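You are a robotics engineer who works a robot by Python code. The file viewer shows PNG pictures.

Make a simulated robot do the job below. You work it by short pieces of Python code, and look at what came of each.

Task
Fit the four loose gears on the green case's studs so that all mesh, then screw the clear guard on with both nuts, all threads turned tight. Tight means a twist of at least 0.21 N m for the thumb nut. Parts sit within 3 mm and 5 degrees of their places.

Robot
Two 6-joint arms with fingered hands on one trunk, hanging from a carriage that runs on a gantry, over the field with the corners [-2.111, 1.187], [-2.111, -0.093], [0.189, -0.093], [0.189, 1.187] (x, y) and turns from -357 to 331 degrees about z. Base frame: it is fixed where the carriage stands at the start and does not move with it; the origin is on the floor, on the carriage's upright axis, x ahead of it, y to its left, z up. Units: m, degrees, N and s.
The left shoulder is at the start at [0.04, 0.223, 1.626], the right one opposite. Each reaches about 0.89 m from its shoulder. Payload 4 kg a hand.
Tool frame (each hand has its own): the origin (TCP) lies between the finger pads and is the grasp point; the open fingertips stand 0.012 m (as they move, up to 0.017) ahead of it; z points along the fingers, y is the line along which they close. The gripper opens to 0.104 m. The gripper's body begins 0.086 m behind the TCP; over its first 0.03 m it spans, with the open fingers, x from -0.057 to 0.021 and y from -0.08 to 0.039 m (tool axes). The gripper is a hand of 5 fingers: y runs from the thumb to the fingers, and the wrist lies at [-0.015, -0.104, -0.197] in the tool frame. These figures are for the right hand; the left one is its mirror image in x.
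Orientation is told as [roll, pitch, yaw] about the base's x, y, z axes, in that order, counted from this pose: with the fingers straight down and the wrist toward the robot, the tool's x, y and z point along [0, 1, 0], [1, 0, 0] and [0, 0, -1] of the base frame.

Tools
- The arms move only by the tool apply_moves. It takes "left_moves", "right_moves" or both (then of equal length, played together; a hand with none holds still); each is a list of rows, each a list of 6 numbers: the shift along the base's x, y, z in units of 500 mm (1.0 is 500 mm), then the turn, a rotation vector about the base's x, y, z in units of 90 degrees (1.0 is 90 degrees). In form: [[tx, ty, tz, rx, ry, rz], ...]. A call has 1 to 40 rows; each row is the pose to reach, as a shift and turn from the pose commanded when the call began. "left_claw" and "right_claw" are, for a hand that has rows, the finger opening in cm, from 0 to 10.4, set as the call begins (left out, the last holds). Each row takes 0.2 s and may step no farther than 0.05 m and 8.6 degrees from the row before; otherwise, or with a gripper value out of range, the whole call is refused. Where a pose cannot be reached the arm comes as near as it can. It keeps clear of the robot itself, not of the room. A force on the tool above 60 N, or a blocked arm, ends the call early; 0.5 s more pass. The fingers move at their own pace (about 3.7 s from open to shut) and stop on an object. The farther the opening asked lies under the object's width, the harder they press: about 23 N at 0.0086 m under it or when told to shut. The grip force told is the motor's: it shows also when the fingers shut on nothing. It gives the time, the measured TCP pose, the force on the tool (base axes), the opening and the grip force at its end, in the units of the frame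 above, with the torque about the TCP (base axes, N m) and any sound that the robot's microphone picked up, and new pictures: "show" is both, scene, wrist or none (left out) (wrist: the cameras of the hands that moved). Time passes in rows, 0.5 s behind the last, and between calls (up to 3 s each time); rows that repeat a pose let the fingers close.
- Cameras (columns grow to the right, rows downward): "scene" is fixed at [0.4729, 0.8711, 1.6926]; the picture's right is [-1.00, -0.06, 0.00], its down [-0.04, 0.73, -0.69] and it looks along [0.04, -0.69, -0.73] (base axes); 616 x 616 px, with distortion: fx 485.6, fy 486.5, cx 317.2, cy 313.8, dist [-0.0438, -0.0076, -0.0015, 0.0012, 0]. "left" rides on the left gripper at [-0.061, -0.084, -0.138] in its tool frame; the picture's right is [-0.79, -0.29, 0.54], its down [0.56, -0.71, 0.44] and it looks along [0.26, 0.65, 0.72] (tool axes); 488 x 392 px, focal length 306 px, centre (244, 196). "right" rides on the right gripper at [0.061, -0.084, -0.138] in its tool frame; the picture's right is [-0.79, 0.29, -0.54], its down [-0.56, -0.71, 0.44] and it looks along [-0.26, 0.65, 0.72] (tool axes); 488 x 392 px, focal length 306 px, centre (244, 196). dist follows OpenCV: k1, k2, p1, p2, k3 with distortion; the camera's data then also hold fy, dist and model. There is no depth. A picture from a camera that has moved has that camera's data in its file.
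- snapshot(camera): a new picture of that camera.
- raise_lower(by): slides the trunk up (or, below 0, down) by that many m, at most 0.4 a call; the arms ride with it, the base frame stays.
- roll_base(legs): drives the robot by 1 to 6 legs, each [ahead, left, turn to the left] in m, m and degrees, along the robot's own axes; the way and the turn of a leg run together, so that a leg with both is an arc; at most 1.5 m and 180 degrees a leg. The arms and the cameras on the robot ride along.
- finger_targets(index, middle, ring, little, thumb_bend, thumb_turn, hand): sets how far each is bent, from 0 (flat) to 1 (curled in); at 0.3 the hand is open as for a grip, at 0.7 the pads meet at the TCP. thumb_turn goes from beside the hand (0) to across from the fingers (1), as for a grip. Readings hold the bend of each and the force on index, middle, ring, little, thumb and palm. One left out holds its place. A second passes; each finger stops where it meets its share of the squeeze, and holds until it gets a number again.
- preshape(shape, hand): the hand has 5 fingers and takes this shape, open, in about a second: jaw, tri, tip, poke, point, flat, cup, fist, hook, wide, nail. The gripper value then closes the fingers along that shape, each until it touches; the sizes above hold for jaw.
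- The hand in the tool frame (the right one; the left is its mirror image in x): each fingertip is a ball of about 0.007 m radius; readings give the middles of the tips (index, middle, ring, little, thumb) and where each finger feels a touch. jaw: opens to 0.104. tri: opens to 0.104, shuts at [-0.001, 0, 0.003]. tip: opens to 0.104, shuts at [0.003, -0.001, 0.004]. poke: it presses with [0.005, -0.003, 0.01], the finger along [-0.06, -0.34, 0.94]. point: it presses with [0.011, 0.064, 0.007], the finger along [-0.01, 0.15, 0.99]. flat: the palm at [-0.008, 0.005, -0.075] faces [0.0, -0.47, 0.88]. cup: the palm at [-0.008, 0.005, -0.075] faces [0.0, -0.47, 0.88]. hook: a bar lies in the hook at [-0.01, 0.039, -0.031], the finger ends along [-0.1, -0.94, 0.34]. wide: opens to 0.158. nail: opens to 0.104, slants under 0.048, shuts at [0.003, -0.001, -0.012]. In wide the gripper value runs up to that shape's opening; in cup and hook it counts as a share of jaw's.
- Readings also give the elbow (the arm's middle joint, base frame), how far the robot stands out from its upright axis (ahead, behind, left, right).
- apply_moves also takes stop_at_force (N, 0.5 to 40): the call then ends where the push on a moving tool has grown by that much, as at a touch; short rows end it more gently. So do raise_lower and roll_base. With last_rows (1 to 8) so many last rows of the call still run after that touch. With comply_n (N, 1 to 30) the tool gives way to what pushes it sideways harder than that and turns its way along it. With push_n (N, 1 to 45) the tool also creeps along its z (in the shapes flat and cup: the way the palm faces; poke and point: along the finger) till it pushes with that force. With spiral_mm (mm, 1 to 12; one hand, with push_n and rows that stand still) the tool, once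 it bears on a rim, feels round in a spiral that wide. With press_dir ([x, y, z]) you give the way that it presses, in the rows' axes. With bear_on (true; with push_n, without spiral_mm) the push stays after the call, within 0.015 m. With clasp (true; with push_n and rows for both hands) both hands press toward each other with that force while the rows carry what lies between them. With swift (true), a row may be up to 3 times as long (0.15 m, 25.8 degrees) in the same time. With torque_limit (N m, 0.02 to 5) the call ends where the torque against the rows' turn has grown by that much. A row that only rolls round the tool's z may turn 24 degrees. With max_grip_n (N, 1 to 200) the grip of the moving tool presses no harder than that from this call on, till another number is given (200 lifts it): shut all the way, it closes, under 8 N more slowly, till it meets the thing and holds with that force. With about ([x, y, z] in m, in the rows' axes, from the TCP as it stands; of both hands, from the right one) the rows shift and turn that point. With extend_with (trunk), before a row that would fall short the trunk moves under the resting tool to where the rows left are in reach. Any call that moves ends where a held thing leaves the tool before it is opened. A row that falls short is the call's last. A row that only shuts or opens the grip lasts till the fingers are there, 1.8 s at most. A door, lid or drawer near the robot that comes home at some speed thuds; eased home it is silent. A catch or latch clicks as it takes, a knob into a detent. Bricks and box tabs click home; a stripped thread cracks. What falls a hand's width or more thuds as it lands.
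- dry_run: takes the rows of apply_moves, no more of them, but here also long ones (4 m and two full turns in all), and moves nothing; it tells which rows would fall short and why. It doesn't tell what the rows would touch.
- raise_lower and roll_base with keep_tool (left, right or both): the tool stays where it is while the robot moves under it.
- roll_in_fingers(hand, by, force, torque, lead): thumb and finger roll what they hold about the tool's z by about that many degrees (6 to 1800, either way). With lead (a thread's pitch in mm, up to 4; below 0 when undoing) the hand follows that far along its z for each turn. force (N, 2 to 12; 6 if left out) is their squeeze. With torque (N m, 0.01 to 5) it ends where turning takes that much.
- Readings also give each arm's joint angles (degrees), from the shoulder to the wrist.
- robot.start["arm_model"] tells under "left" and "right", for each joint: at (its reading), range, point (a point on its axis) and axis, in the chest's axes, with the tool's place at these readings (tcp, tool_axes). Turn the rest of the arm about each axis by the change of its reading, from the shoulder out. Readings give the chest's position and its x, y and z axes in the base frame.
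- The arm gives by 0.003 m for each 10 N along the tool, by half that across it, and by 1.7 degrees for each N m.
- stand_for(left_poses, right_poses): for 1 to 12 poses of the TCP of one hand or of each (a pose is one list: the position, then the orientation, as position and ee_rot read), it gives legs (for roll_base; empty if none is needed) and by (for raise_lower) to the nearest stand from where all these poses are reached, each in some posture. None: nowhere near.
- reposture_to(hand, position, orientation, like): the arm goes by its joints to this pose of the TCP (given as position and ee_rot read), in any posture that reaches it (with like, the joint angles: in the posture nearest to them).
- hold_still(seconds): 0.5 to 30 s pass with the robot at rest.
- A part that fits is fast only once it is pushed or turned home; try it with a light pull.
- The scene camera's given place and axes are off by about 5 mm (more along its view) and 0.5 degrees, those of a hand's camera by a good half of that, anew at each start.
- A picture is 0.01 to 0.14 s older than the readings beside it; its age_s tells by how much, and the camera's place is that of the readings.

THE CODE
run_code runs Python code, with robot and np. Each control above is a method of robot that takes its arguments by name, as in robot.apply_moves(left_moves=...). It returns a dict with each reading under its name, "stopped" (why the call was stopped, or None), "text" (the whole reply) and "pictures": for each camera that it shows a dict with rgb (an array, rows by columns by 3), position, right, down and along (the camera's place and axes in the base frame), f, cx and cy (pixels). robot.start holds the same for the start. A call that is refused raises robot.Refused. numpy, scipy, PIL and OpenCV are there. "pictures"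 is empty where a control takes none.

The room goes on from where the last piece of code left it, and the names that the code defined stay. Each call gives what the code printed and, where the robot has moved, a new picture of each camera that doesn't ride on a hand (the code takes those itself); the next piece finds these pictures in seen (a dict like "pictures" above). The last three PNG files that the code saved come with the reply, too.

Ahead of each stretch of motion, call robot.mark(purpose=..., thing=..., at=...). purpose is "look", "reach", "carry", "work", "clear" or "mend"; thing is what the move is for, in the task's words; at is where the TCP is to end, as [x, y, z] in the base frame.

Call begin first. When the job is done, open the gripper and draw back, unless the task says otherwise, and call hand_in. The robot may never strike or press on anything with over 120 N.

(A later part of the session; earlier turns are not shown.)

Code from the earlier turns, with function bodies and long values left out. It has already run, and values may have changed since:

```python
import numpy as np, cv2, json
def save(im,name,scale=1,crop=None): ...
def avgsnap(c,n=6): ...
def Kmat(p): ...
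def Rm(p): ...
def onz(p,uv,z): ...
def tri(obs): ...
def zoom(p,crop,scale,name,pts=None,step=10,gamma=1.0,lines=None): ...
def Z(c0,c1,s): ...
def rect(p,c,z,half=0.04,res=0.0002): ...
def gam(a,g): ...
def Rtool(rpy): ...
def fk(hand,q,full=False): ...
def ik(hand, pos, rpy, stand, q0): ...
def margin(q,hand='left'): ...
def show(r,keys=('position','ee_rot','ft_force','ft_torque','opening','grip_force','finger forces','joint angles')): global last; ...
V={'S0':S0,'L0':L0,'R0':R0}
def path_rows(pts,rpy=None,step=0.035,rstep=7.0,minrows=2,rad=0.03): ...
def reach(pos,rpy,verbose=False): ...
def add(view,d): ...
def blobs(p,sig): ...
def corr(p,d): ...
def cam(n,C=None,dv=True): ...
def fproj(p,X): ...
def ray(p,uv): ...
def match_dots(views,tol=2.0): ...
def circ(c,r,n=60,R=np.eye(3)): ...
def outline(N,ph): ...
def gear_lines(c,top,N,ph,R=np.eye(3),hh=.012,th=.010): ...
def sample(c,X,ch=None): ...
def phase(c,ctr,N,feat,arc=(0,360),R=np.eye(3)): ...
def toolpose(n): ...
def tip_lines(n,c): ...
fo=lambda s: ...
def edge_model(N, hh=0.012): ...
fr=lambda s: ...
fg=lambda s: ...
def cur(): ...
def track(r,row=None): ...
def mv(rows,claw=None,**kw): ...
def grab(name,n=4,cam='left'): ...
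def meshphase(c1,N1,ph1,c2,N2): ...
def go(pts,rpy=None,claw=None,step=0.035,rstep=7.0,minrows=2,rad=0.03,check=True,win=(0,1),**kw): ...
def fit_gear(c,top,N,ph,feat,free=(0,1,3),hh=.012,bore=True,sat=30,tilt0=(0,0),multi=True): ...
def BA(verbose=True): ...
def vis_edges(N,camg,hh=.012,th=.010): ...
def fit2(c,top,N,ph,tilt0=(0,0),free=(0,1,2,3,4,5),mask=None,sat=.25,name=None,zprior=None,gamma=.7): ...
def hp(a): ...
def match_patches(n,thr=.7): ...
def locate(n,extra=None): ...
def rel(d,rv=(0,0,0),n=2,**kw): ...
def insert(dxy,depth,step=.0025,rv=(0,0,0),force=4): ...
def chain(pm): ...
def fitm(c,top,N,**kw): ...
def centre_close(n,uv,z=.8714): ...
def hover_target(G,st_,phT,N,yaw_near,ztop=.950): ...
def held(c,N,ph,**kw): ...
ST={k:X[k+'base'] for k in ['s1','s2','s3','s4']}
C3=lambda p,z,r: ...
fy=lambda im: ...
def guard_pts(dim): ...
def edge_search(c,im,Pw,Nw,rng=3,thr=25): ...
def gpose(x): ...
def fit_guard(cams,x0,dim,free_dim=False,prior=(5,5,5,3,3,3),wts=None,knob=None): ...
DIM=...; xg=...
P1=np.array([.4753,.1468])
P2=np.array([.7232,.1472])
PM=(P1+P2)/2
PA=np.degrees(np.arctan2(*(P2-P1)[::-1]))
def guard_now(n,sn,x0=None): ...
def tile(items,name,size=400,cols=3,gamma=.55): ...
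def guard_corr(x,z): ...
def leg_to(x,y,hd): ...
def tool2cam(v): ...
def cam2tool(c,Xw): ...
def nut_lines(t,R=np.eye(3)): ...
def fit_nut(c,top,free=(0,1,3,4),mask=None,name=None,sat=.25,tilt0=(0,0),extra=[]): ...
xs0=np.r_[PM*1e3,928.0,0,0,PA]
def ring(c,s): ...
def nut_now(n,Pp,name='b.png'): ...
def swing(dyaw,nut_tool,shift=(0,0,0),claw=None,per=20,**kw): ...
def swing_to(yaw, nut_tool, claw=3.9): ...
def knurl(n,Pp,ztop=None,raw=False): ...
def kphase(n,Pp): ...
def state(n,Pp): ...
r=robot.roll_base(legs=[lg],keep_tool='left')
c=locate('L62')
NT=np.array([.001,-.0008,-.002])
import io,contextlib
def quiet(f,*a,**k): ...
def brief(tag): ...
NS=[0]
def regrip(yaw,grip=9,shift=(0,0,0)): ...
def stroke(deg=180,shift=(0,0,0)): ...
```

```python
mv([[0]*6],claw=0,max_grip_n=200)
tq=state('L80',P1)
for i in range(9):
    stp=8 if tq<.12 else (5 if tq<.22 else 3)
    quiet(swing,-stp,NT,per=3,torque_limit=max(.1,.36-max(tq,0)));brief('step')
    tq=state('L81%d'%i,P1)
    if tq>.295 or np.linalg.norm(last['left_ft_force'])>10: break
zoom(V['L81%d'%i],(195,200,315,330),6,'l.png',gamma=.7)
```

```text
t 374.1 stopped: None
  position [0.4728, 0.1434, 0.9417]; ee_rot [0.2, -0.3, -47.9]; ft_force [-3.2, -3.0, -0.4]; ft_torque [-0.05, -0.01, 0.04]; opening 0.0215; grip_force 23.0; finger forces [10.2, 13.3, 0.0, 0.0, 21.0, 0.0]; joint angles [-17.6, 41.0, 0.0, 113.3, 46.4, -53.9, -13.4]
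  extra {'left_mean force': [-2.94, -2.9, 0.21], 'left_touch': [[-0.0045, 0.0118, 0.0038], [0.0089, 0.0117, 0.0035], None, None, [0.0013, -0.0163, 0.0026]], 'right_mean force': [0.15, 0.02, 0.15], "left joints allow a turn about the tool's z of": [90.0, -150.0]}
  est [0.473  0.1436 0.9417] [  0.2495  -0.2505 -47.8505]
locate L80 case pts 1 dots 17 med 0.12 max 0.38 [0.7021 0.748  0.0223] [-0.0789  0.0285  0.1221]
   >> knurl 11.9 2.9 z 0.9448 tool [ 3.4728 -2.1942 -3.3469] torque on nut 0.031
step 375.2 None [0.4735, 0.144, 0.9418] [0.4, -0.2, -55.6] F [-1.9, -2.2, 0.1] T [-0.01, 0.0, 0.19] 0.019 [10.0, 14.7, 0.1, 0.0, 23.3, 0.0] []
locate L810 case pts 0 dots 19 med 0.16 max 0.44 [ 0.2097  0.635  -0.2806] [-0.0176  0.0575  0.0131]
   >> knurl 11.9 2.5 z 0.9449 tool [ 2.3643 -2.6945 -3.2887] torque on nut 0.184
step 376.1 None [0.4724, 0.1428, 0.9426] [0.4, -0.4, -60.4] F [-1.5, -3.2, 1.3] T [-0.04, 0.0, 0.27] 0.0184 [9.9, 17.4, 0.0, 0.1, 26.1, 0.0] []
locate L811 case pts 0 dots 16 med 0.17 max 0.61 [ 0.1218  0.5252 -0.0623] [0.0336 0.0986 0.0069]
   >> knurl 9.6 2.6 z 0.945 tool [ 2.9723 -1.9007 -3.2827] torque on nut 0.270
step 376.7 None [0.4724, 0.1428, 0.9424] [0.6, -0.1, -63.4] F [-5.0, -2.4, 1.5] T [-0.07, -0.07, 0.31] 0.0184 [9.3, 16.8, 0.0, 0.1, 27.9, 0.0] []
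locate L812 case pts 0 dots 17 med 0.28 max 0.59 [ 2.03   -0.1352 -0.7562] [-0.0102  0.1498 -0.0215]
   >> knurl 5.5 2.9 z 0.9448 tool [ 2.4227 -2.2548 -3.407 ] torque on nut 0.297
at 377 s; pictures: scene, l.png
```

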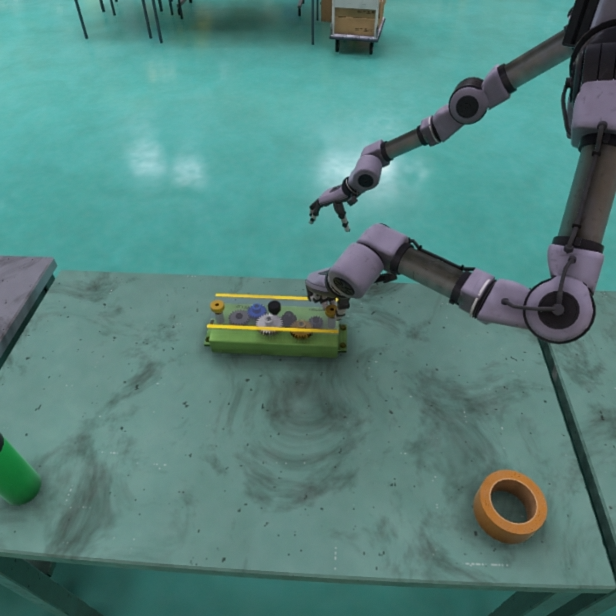

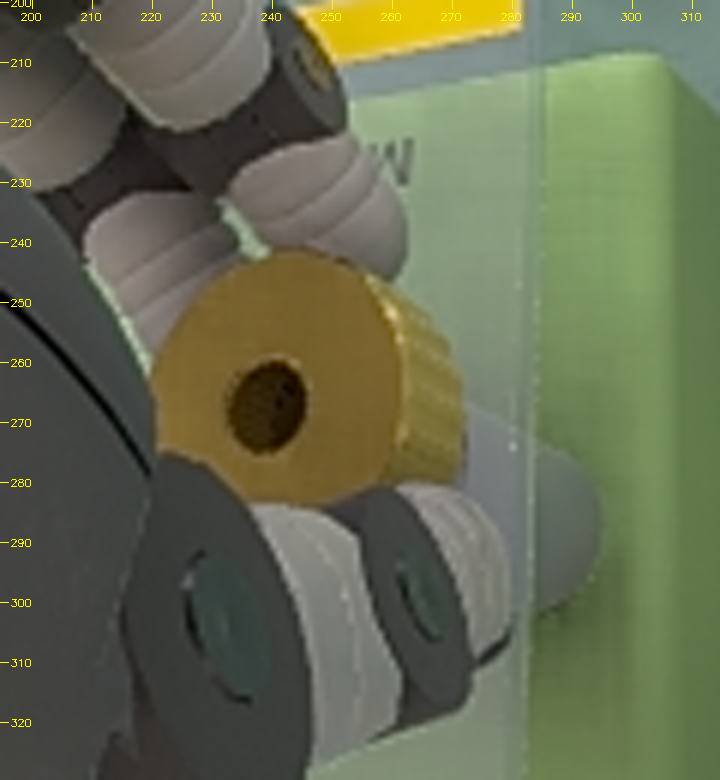

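```python
swing(-2,NT,per=2,torque_limit=.1)
tq=state('L82',P1)
assert tq>.26
robot.mark(purpose='clear',thing='near thumb nut',at=[0.38,0.17,1.06])
mv([[0]*6],claw=4.0)
if last['left_opening']<.033: mv([[0]*6])
nut_now('L83',P1,'a.png')
p0=cur()[0]
go([[p0[0],p0[1],1.0],[.38,.18,1.06]],[0,0,5],claw=10.4,step=.035,rad=.03,win=(.2,1),rstep=8)
r=robot.hold_still(seconds=1);show(r)
grab('L84');save(V['L84']['rgb'],'l.png',2)
grab('S84',8,'scene');zoom(V['S84'],(190,280,360,365),7,'s.png')
```

```text
t 377.3 stopped: None
  position [0.4724, 0.1427, 0.9421]; ee_rot [0.6, -0.1, -65.1]; ft_force [-5.1, -2.1, 3.2]; ft_torque [-0.06, -0.02, 0.34]; opening 0.0185; grip_force 22.7; finger forces [8.2, 18.2, 0.1, 0.0, 29.6, 0.0]; joint angles [-13.6, 44.6, 0.0, 109.3, 63.1, -58.6, -35.4]
  extra {'left_touch': [[-0.0038, 0.0111, 0.004], [0.0077, 0.0118, 0.0041], None, None, [-0.0004, -0.0155, 0.0017]], "left joints allow a turn about the tool's z of": [70.0, -160.0]}
  est [0.4726 0.1433 0.9421] [  0.4298  -0.2111 -65.5083]
locate L82 case pts 0 dots 17 med 0.21 max 0.34 [ 0.7933  0.381  -0.5517] [-0.0132  0.0879 -0.037 ]
   >> knurl 5.6 2.6 z 0.9446 tool [ 2.9617 -2.0622 -3.4151] torque on nut 0.328
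t 379.8 stopped: None
  position [0.4733, 0.1453, 0.9415]; ee_rot [0.4, -0.3, -64.6]; ft_force [-1.0, -0.2, -0.7]; ft_torque [0.02, 0.01, 0.01]; opening 0.0403; grip_force 0.1; finger forces [0.1, 0.1, 0.1, 0.1, 0.0, 0.0]; joint angles [-13.8, 44.6, 0.0, 109.5, 62.9, -58.2, -34.8]
  extra {'left_mean force': [-1.13, -0.24, 0.27], 'right_mean force': [-0.28, -0.05, 0.0], "left joints allow a turn about the tool's z of": [70.0, -160.0]}
  est [0.4727 0.1436 0.942 ] [  0.4245  -0.2268 -65.3472]
locate L83 case pts 0 dots 16 med 0.22 max 0.36 [ 0.1225 -0.4613 -0.2743] [ 0.023   0.0142 -0.0566]
nut top z on axis 0.9449, side error [0.17 0.37] mm, tilt [-0.3  3. ], score 0.85, in tool [ 0.0027 -0.0025 -0.0033]
Traceback (most recent call last):
  File "code74", line 10, in <module>
    go([[p0[0],p0[1],1.0],[.38,.18,1.06]],[0,0,5],claw=10.4,step=.035,rad=.03,win=(.2,1),rstep=8)
    ~~^^^^^^^^^^^^^^^^^^^^^^^^^^^^^^^^^^^^^^^^^^^^^^^^^^^^^^^^^^^^^^^^^^^^^^^^^^^^^^^^^^^^^^^^^^^
  File "code21", line 9, in go
    if 'left hand would fall short' in d: raise RuntimeError(d['text'])
                                          ^^^^^^^^^^^^^^^^^^^^^^^^^^^^^
RuntimeError: left hand would fall short: row 9, 10, 11, 12, 13, 14, 15 (row 9: the arm can't take that pose from this posture; short by 0.011 m and 5.0 degrees; the last pose is in reach with the trunk moved by 0.05 m; with extend_with the robot looks for a place from which the rows are in reach)
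left fingertips at the last pose, as now bent (base frame): [[0.409, 0.176, 1.055], [0.408, 0.194, 1.055], [0.373, 0.207, 1.114], [0.369, 0.223, 1.122], [0.354, 0.179, 1.057]]
at 380 s; pictures: scene, a.png
```

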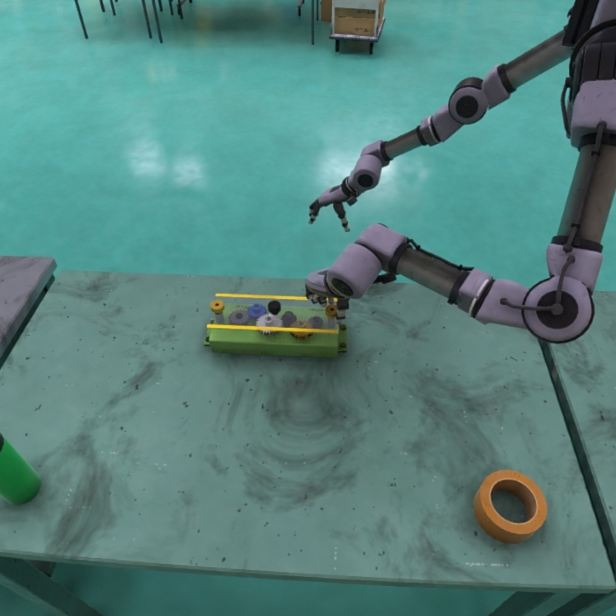

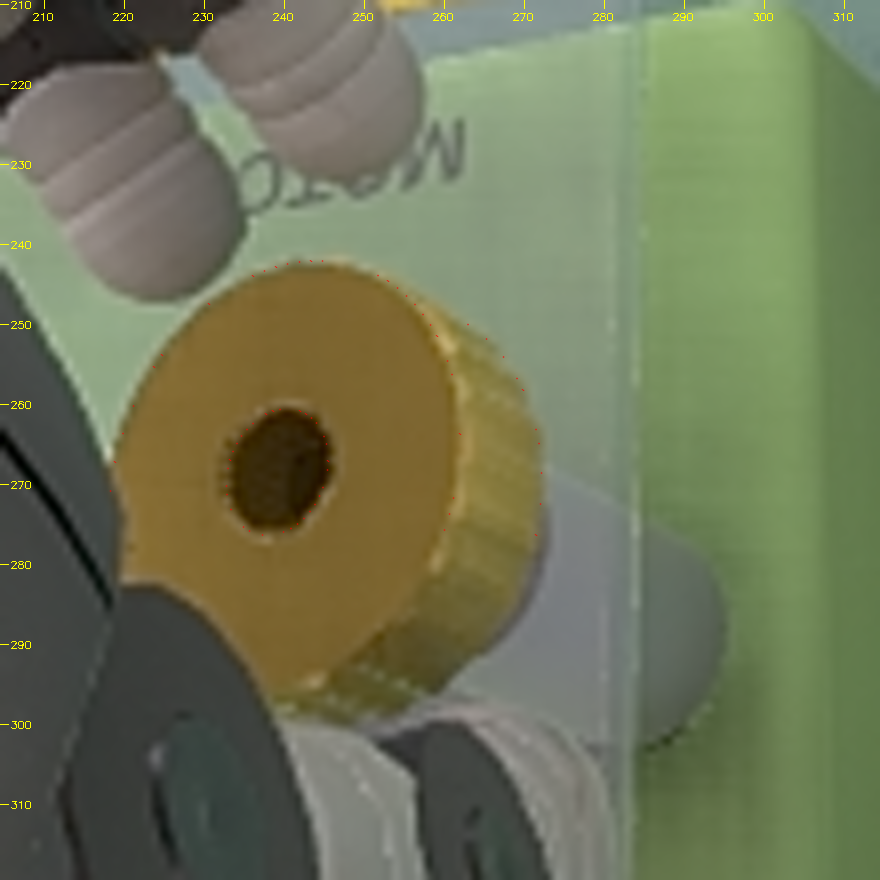

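```python
print('knurl after release',kphase('L83',P1)[:2])
robot.mark(purpose='clear',thing='near thumb nut',at=[0.41,0.22,1.13])
p0=cur()[0]
go([[p0[0],p0[1],1.0],[.41,.22,1.025]],[0,0,0],claw=10.4,step=.035,rad=.03,win=(.2,1),rstep=8)
grab('L84')
r=robot.raise_lower(by=.11);show(r)
grab('L85');save(V['L84']['rgb'],'l.png',2)
grab('S85',8,'scene');zoom(V['S85'],(190,280,360,365),7,'s.png')
c=locate('L84')
xg,_=fit_guard([c,cam('S85')],xs0,DIM);print('guard',xg,PM,PA)
for k,N in [('s1',24),('s2',16),('s3',28),('s4',20)]:
    g=fitm(c,[*ST[k][:2],.9174],N,free=(0,1,3));print(k,(g[0]-ST[k])[:2]*1e3,round(g[1],1),round(g[3],2))
for Pp in (P1,P2):
    g=fit_nut(c,np.r_[Pp,.9445],free=(0,1));print('nut',(g[0][:2]-Pp)*1e3,g[2])
```

```text
knurl after release (np.float64(5.9), np.float64(1.8))
Traceback (most recent call last):
  File "code75", line 5, in <module>
    go([[p0[0],p0[1],1.0],[.41,.22,1.025]],[0,0,0],claw=10.4,step=.035,rad=.03,win=(.2,1),rstep=8)
    ~~^^^^^^^^^^^^^^^^^^^^^^^^^^^^^^^^^^^^^^^^^^^^^^^^^^^^^^^^^^^^^^^^^^^^^^^^^^^^^^^^^^^^^^^^^^^^
  File "code21", line 9, in go
    if 'left hand would fall short' in d: raise RuntimeError(d['text'])
                                          ^^^^^^^^^^^^^^^^^^^^^^^^^^^^^
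RuntimeError: left hand would fall short: row 9, 10, 11, 12, 13, 14 (row 9: the arm can't take that pose from this posture; short by 0.013 m and 7.0 degrees; the last pose is in reach with the trunk moved by 0.05 m; with extend_with the robot looks for a place from which the rows are in reach)
left fingertips at the last pose, as now bent (base frame): [[0.439, 0.213, 1.02], [0.439, 0.231, 1.02], [0.405, 0.248, 1.079], [0.402, 0.264, 1.087], [0.384, 0.222, 1.022]]
at 380 s; pictures: scene
```

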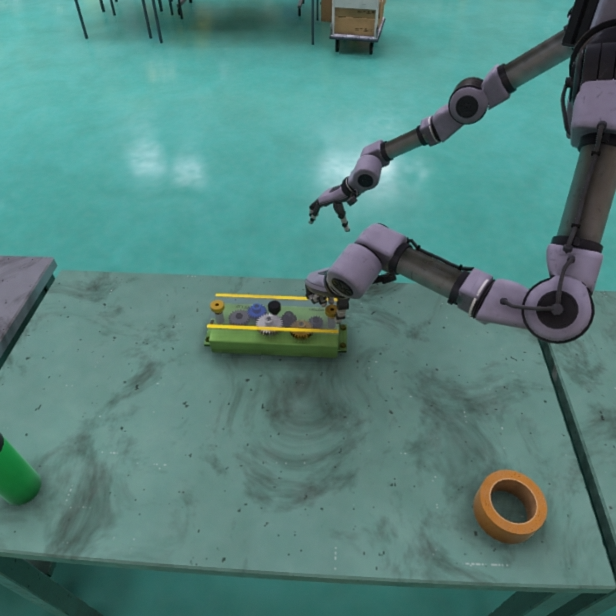

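```python
robot.mark(purpose='clear',thing='near thumb nut',at=[0.43,0.18,1.08])
r=robot.raise_lower(by=.13);show(r);track(r)
go([[.43,.18,1.075]],[0,0,0],claw=10.4,step=.035,rstep=7)
grab('L84');save(V['L84']['rgb'],'l.png',2)
grab('S85',8,'scene');zoom(V['S85'],(190,280,360,365),7,'s.png')
c=locate('L84')
xg,_=fit_guard([c,cam('S85')],xs0,DIM);print('guard',xg,PM,PA)
for k,N in [('s1',24),('s2',16),('s3',28),('s4',20)]:
    g=fitm(c,[*ST[k][:2],.9174],N,free=(0,1,3));print(k,(g[0]-ST[k])[:2]*1e3,round(g[1],1),round(g[3],2))
for Pp in (P1,P2):
    g=fit_nut(c,np.r_[Pp,.9445],free=(0,1));print('nut',(g[0][:2]-Pp)*1e3,g[2])
```

```text
t 381.8 stopped: None
  position [0.4742, 0.1438, 1.0716]; ee_rot [0.4, -0.3, -64.6]; ft_force [-0.4, 0.0, 1.0]; ft_torque [0.02, 0.05, 0.02]; opening 0.0403; grip_force 0.0; finger forces [0.0, 0.0, 0.1, 0.0, 0.0, 0.0]; joint angles [-13.9, 44.7, 0.0, 109.6, 62.8, -58.1, -34.7]
t 384.7 stopped: None
  position [0.4288, 0.18, 1.0757]; ee_rot [-0.1, 0.0, -0.1]; ft_force [0.0, -0.5, 0.2]; ft_torque [0.02, 0.02, -0.02]; opening 0.0968; grip_force 0.2; finger forces [0.0, 0.0, 0.1, 0.1, 0.0, 0.0]; joint angles [-28.2, 29.2, 0.0, 121.3, 1.2, -60.9, 43.0]
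  extra {"left joints allow a turn about the tool's z of": [140.0, -90.0]}
  est [0.4294 0.18   1.0754] [-0.051  0.    -0.051]
locate L84 case pts 0 dots 39 med 0.17 max 0.96 [-0.7176  0.8311  0.0258] [0.0249 0.0136 0.0628]
guard fit pts [236, 227] rms 0.21
guard [599.3551 147.6327 928.3408  -0.0721   0.014    0.0013] [0.5992 0.147 ] 0.09244974552464731
s1 [-0.0407  0.4269] 1.9 0.7
s2 [-0.354  0.056] 13.6 0.46
s3 [0.4831 0.5911] 6.5 0.64
s4 [ 0.2317 -0.0366] 10.8 0.74
nut [0.4864 0.2616] 0.774825191507029
nut [ 0.4691 -0.1125] 0.8101866997816152
at 388 s; pictures: scene, l.png, s.png
```

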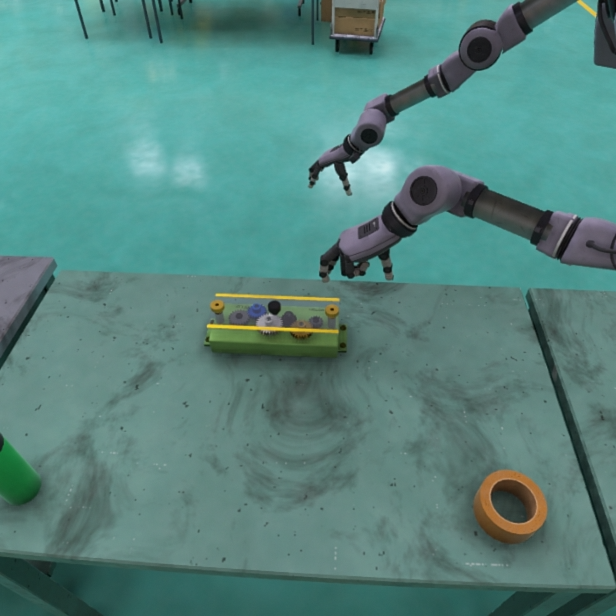

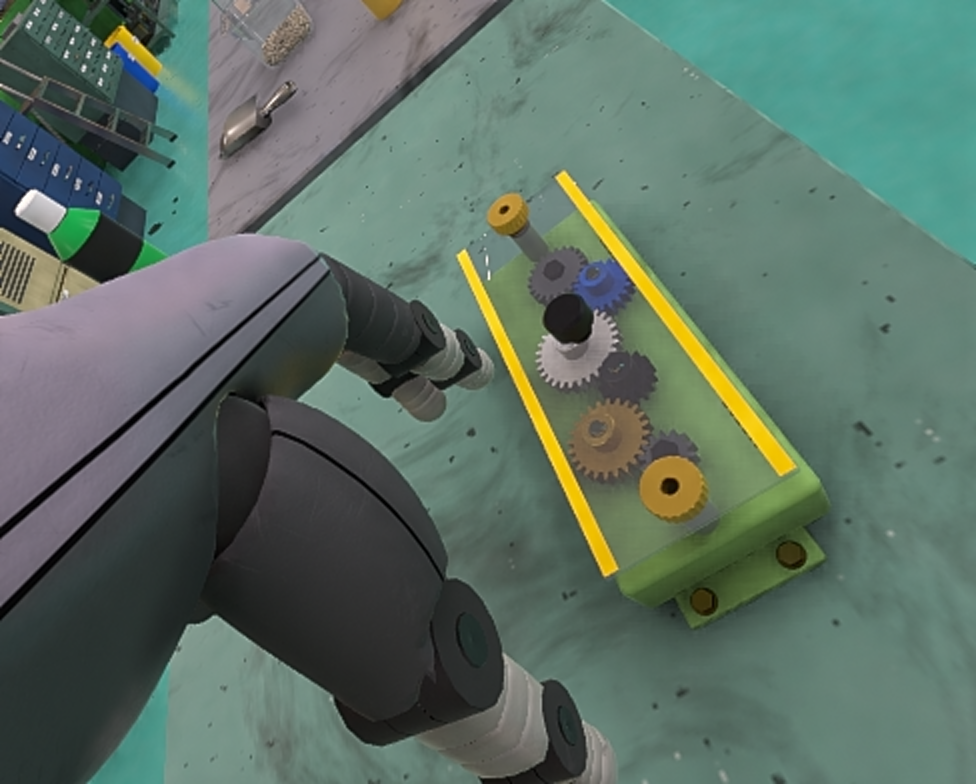

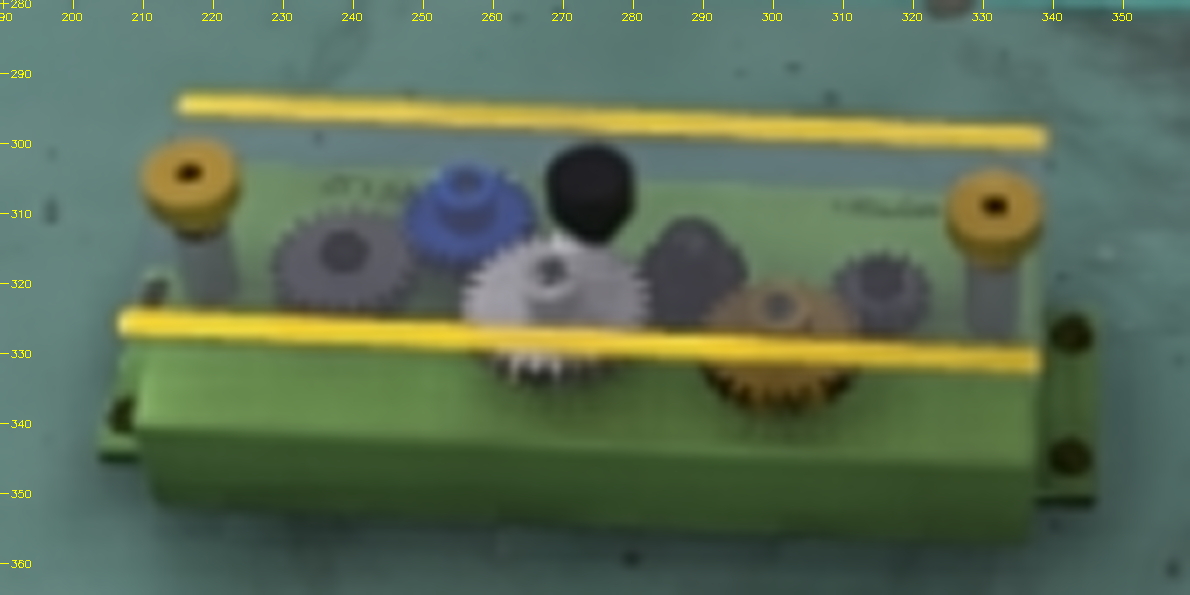

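Request:
hand_in()

```text
Handed in.
```

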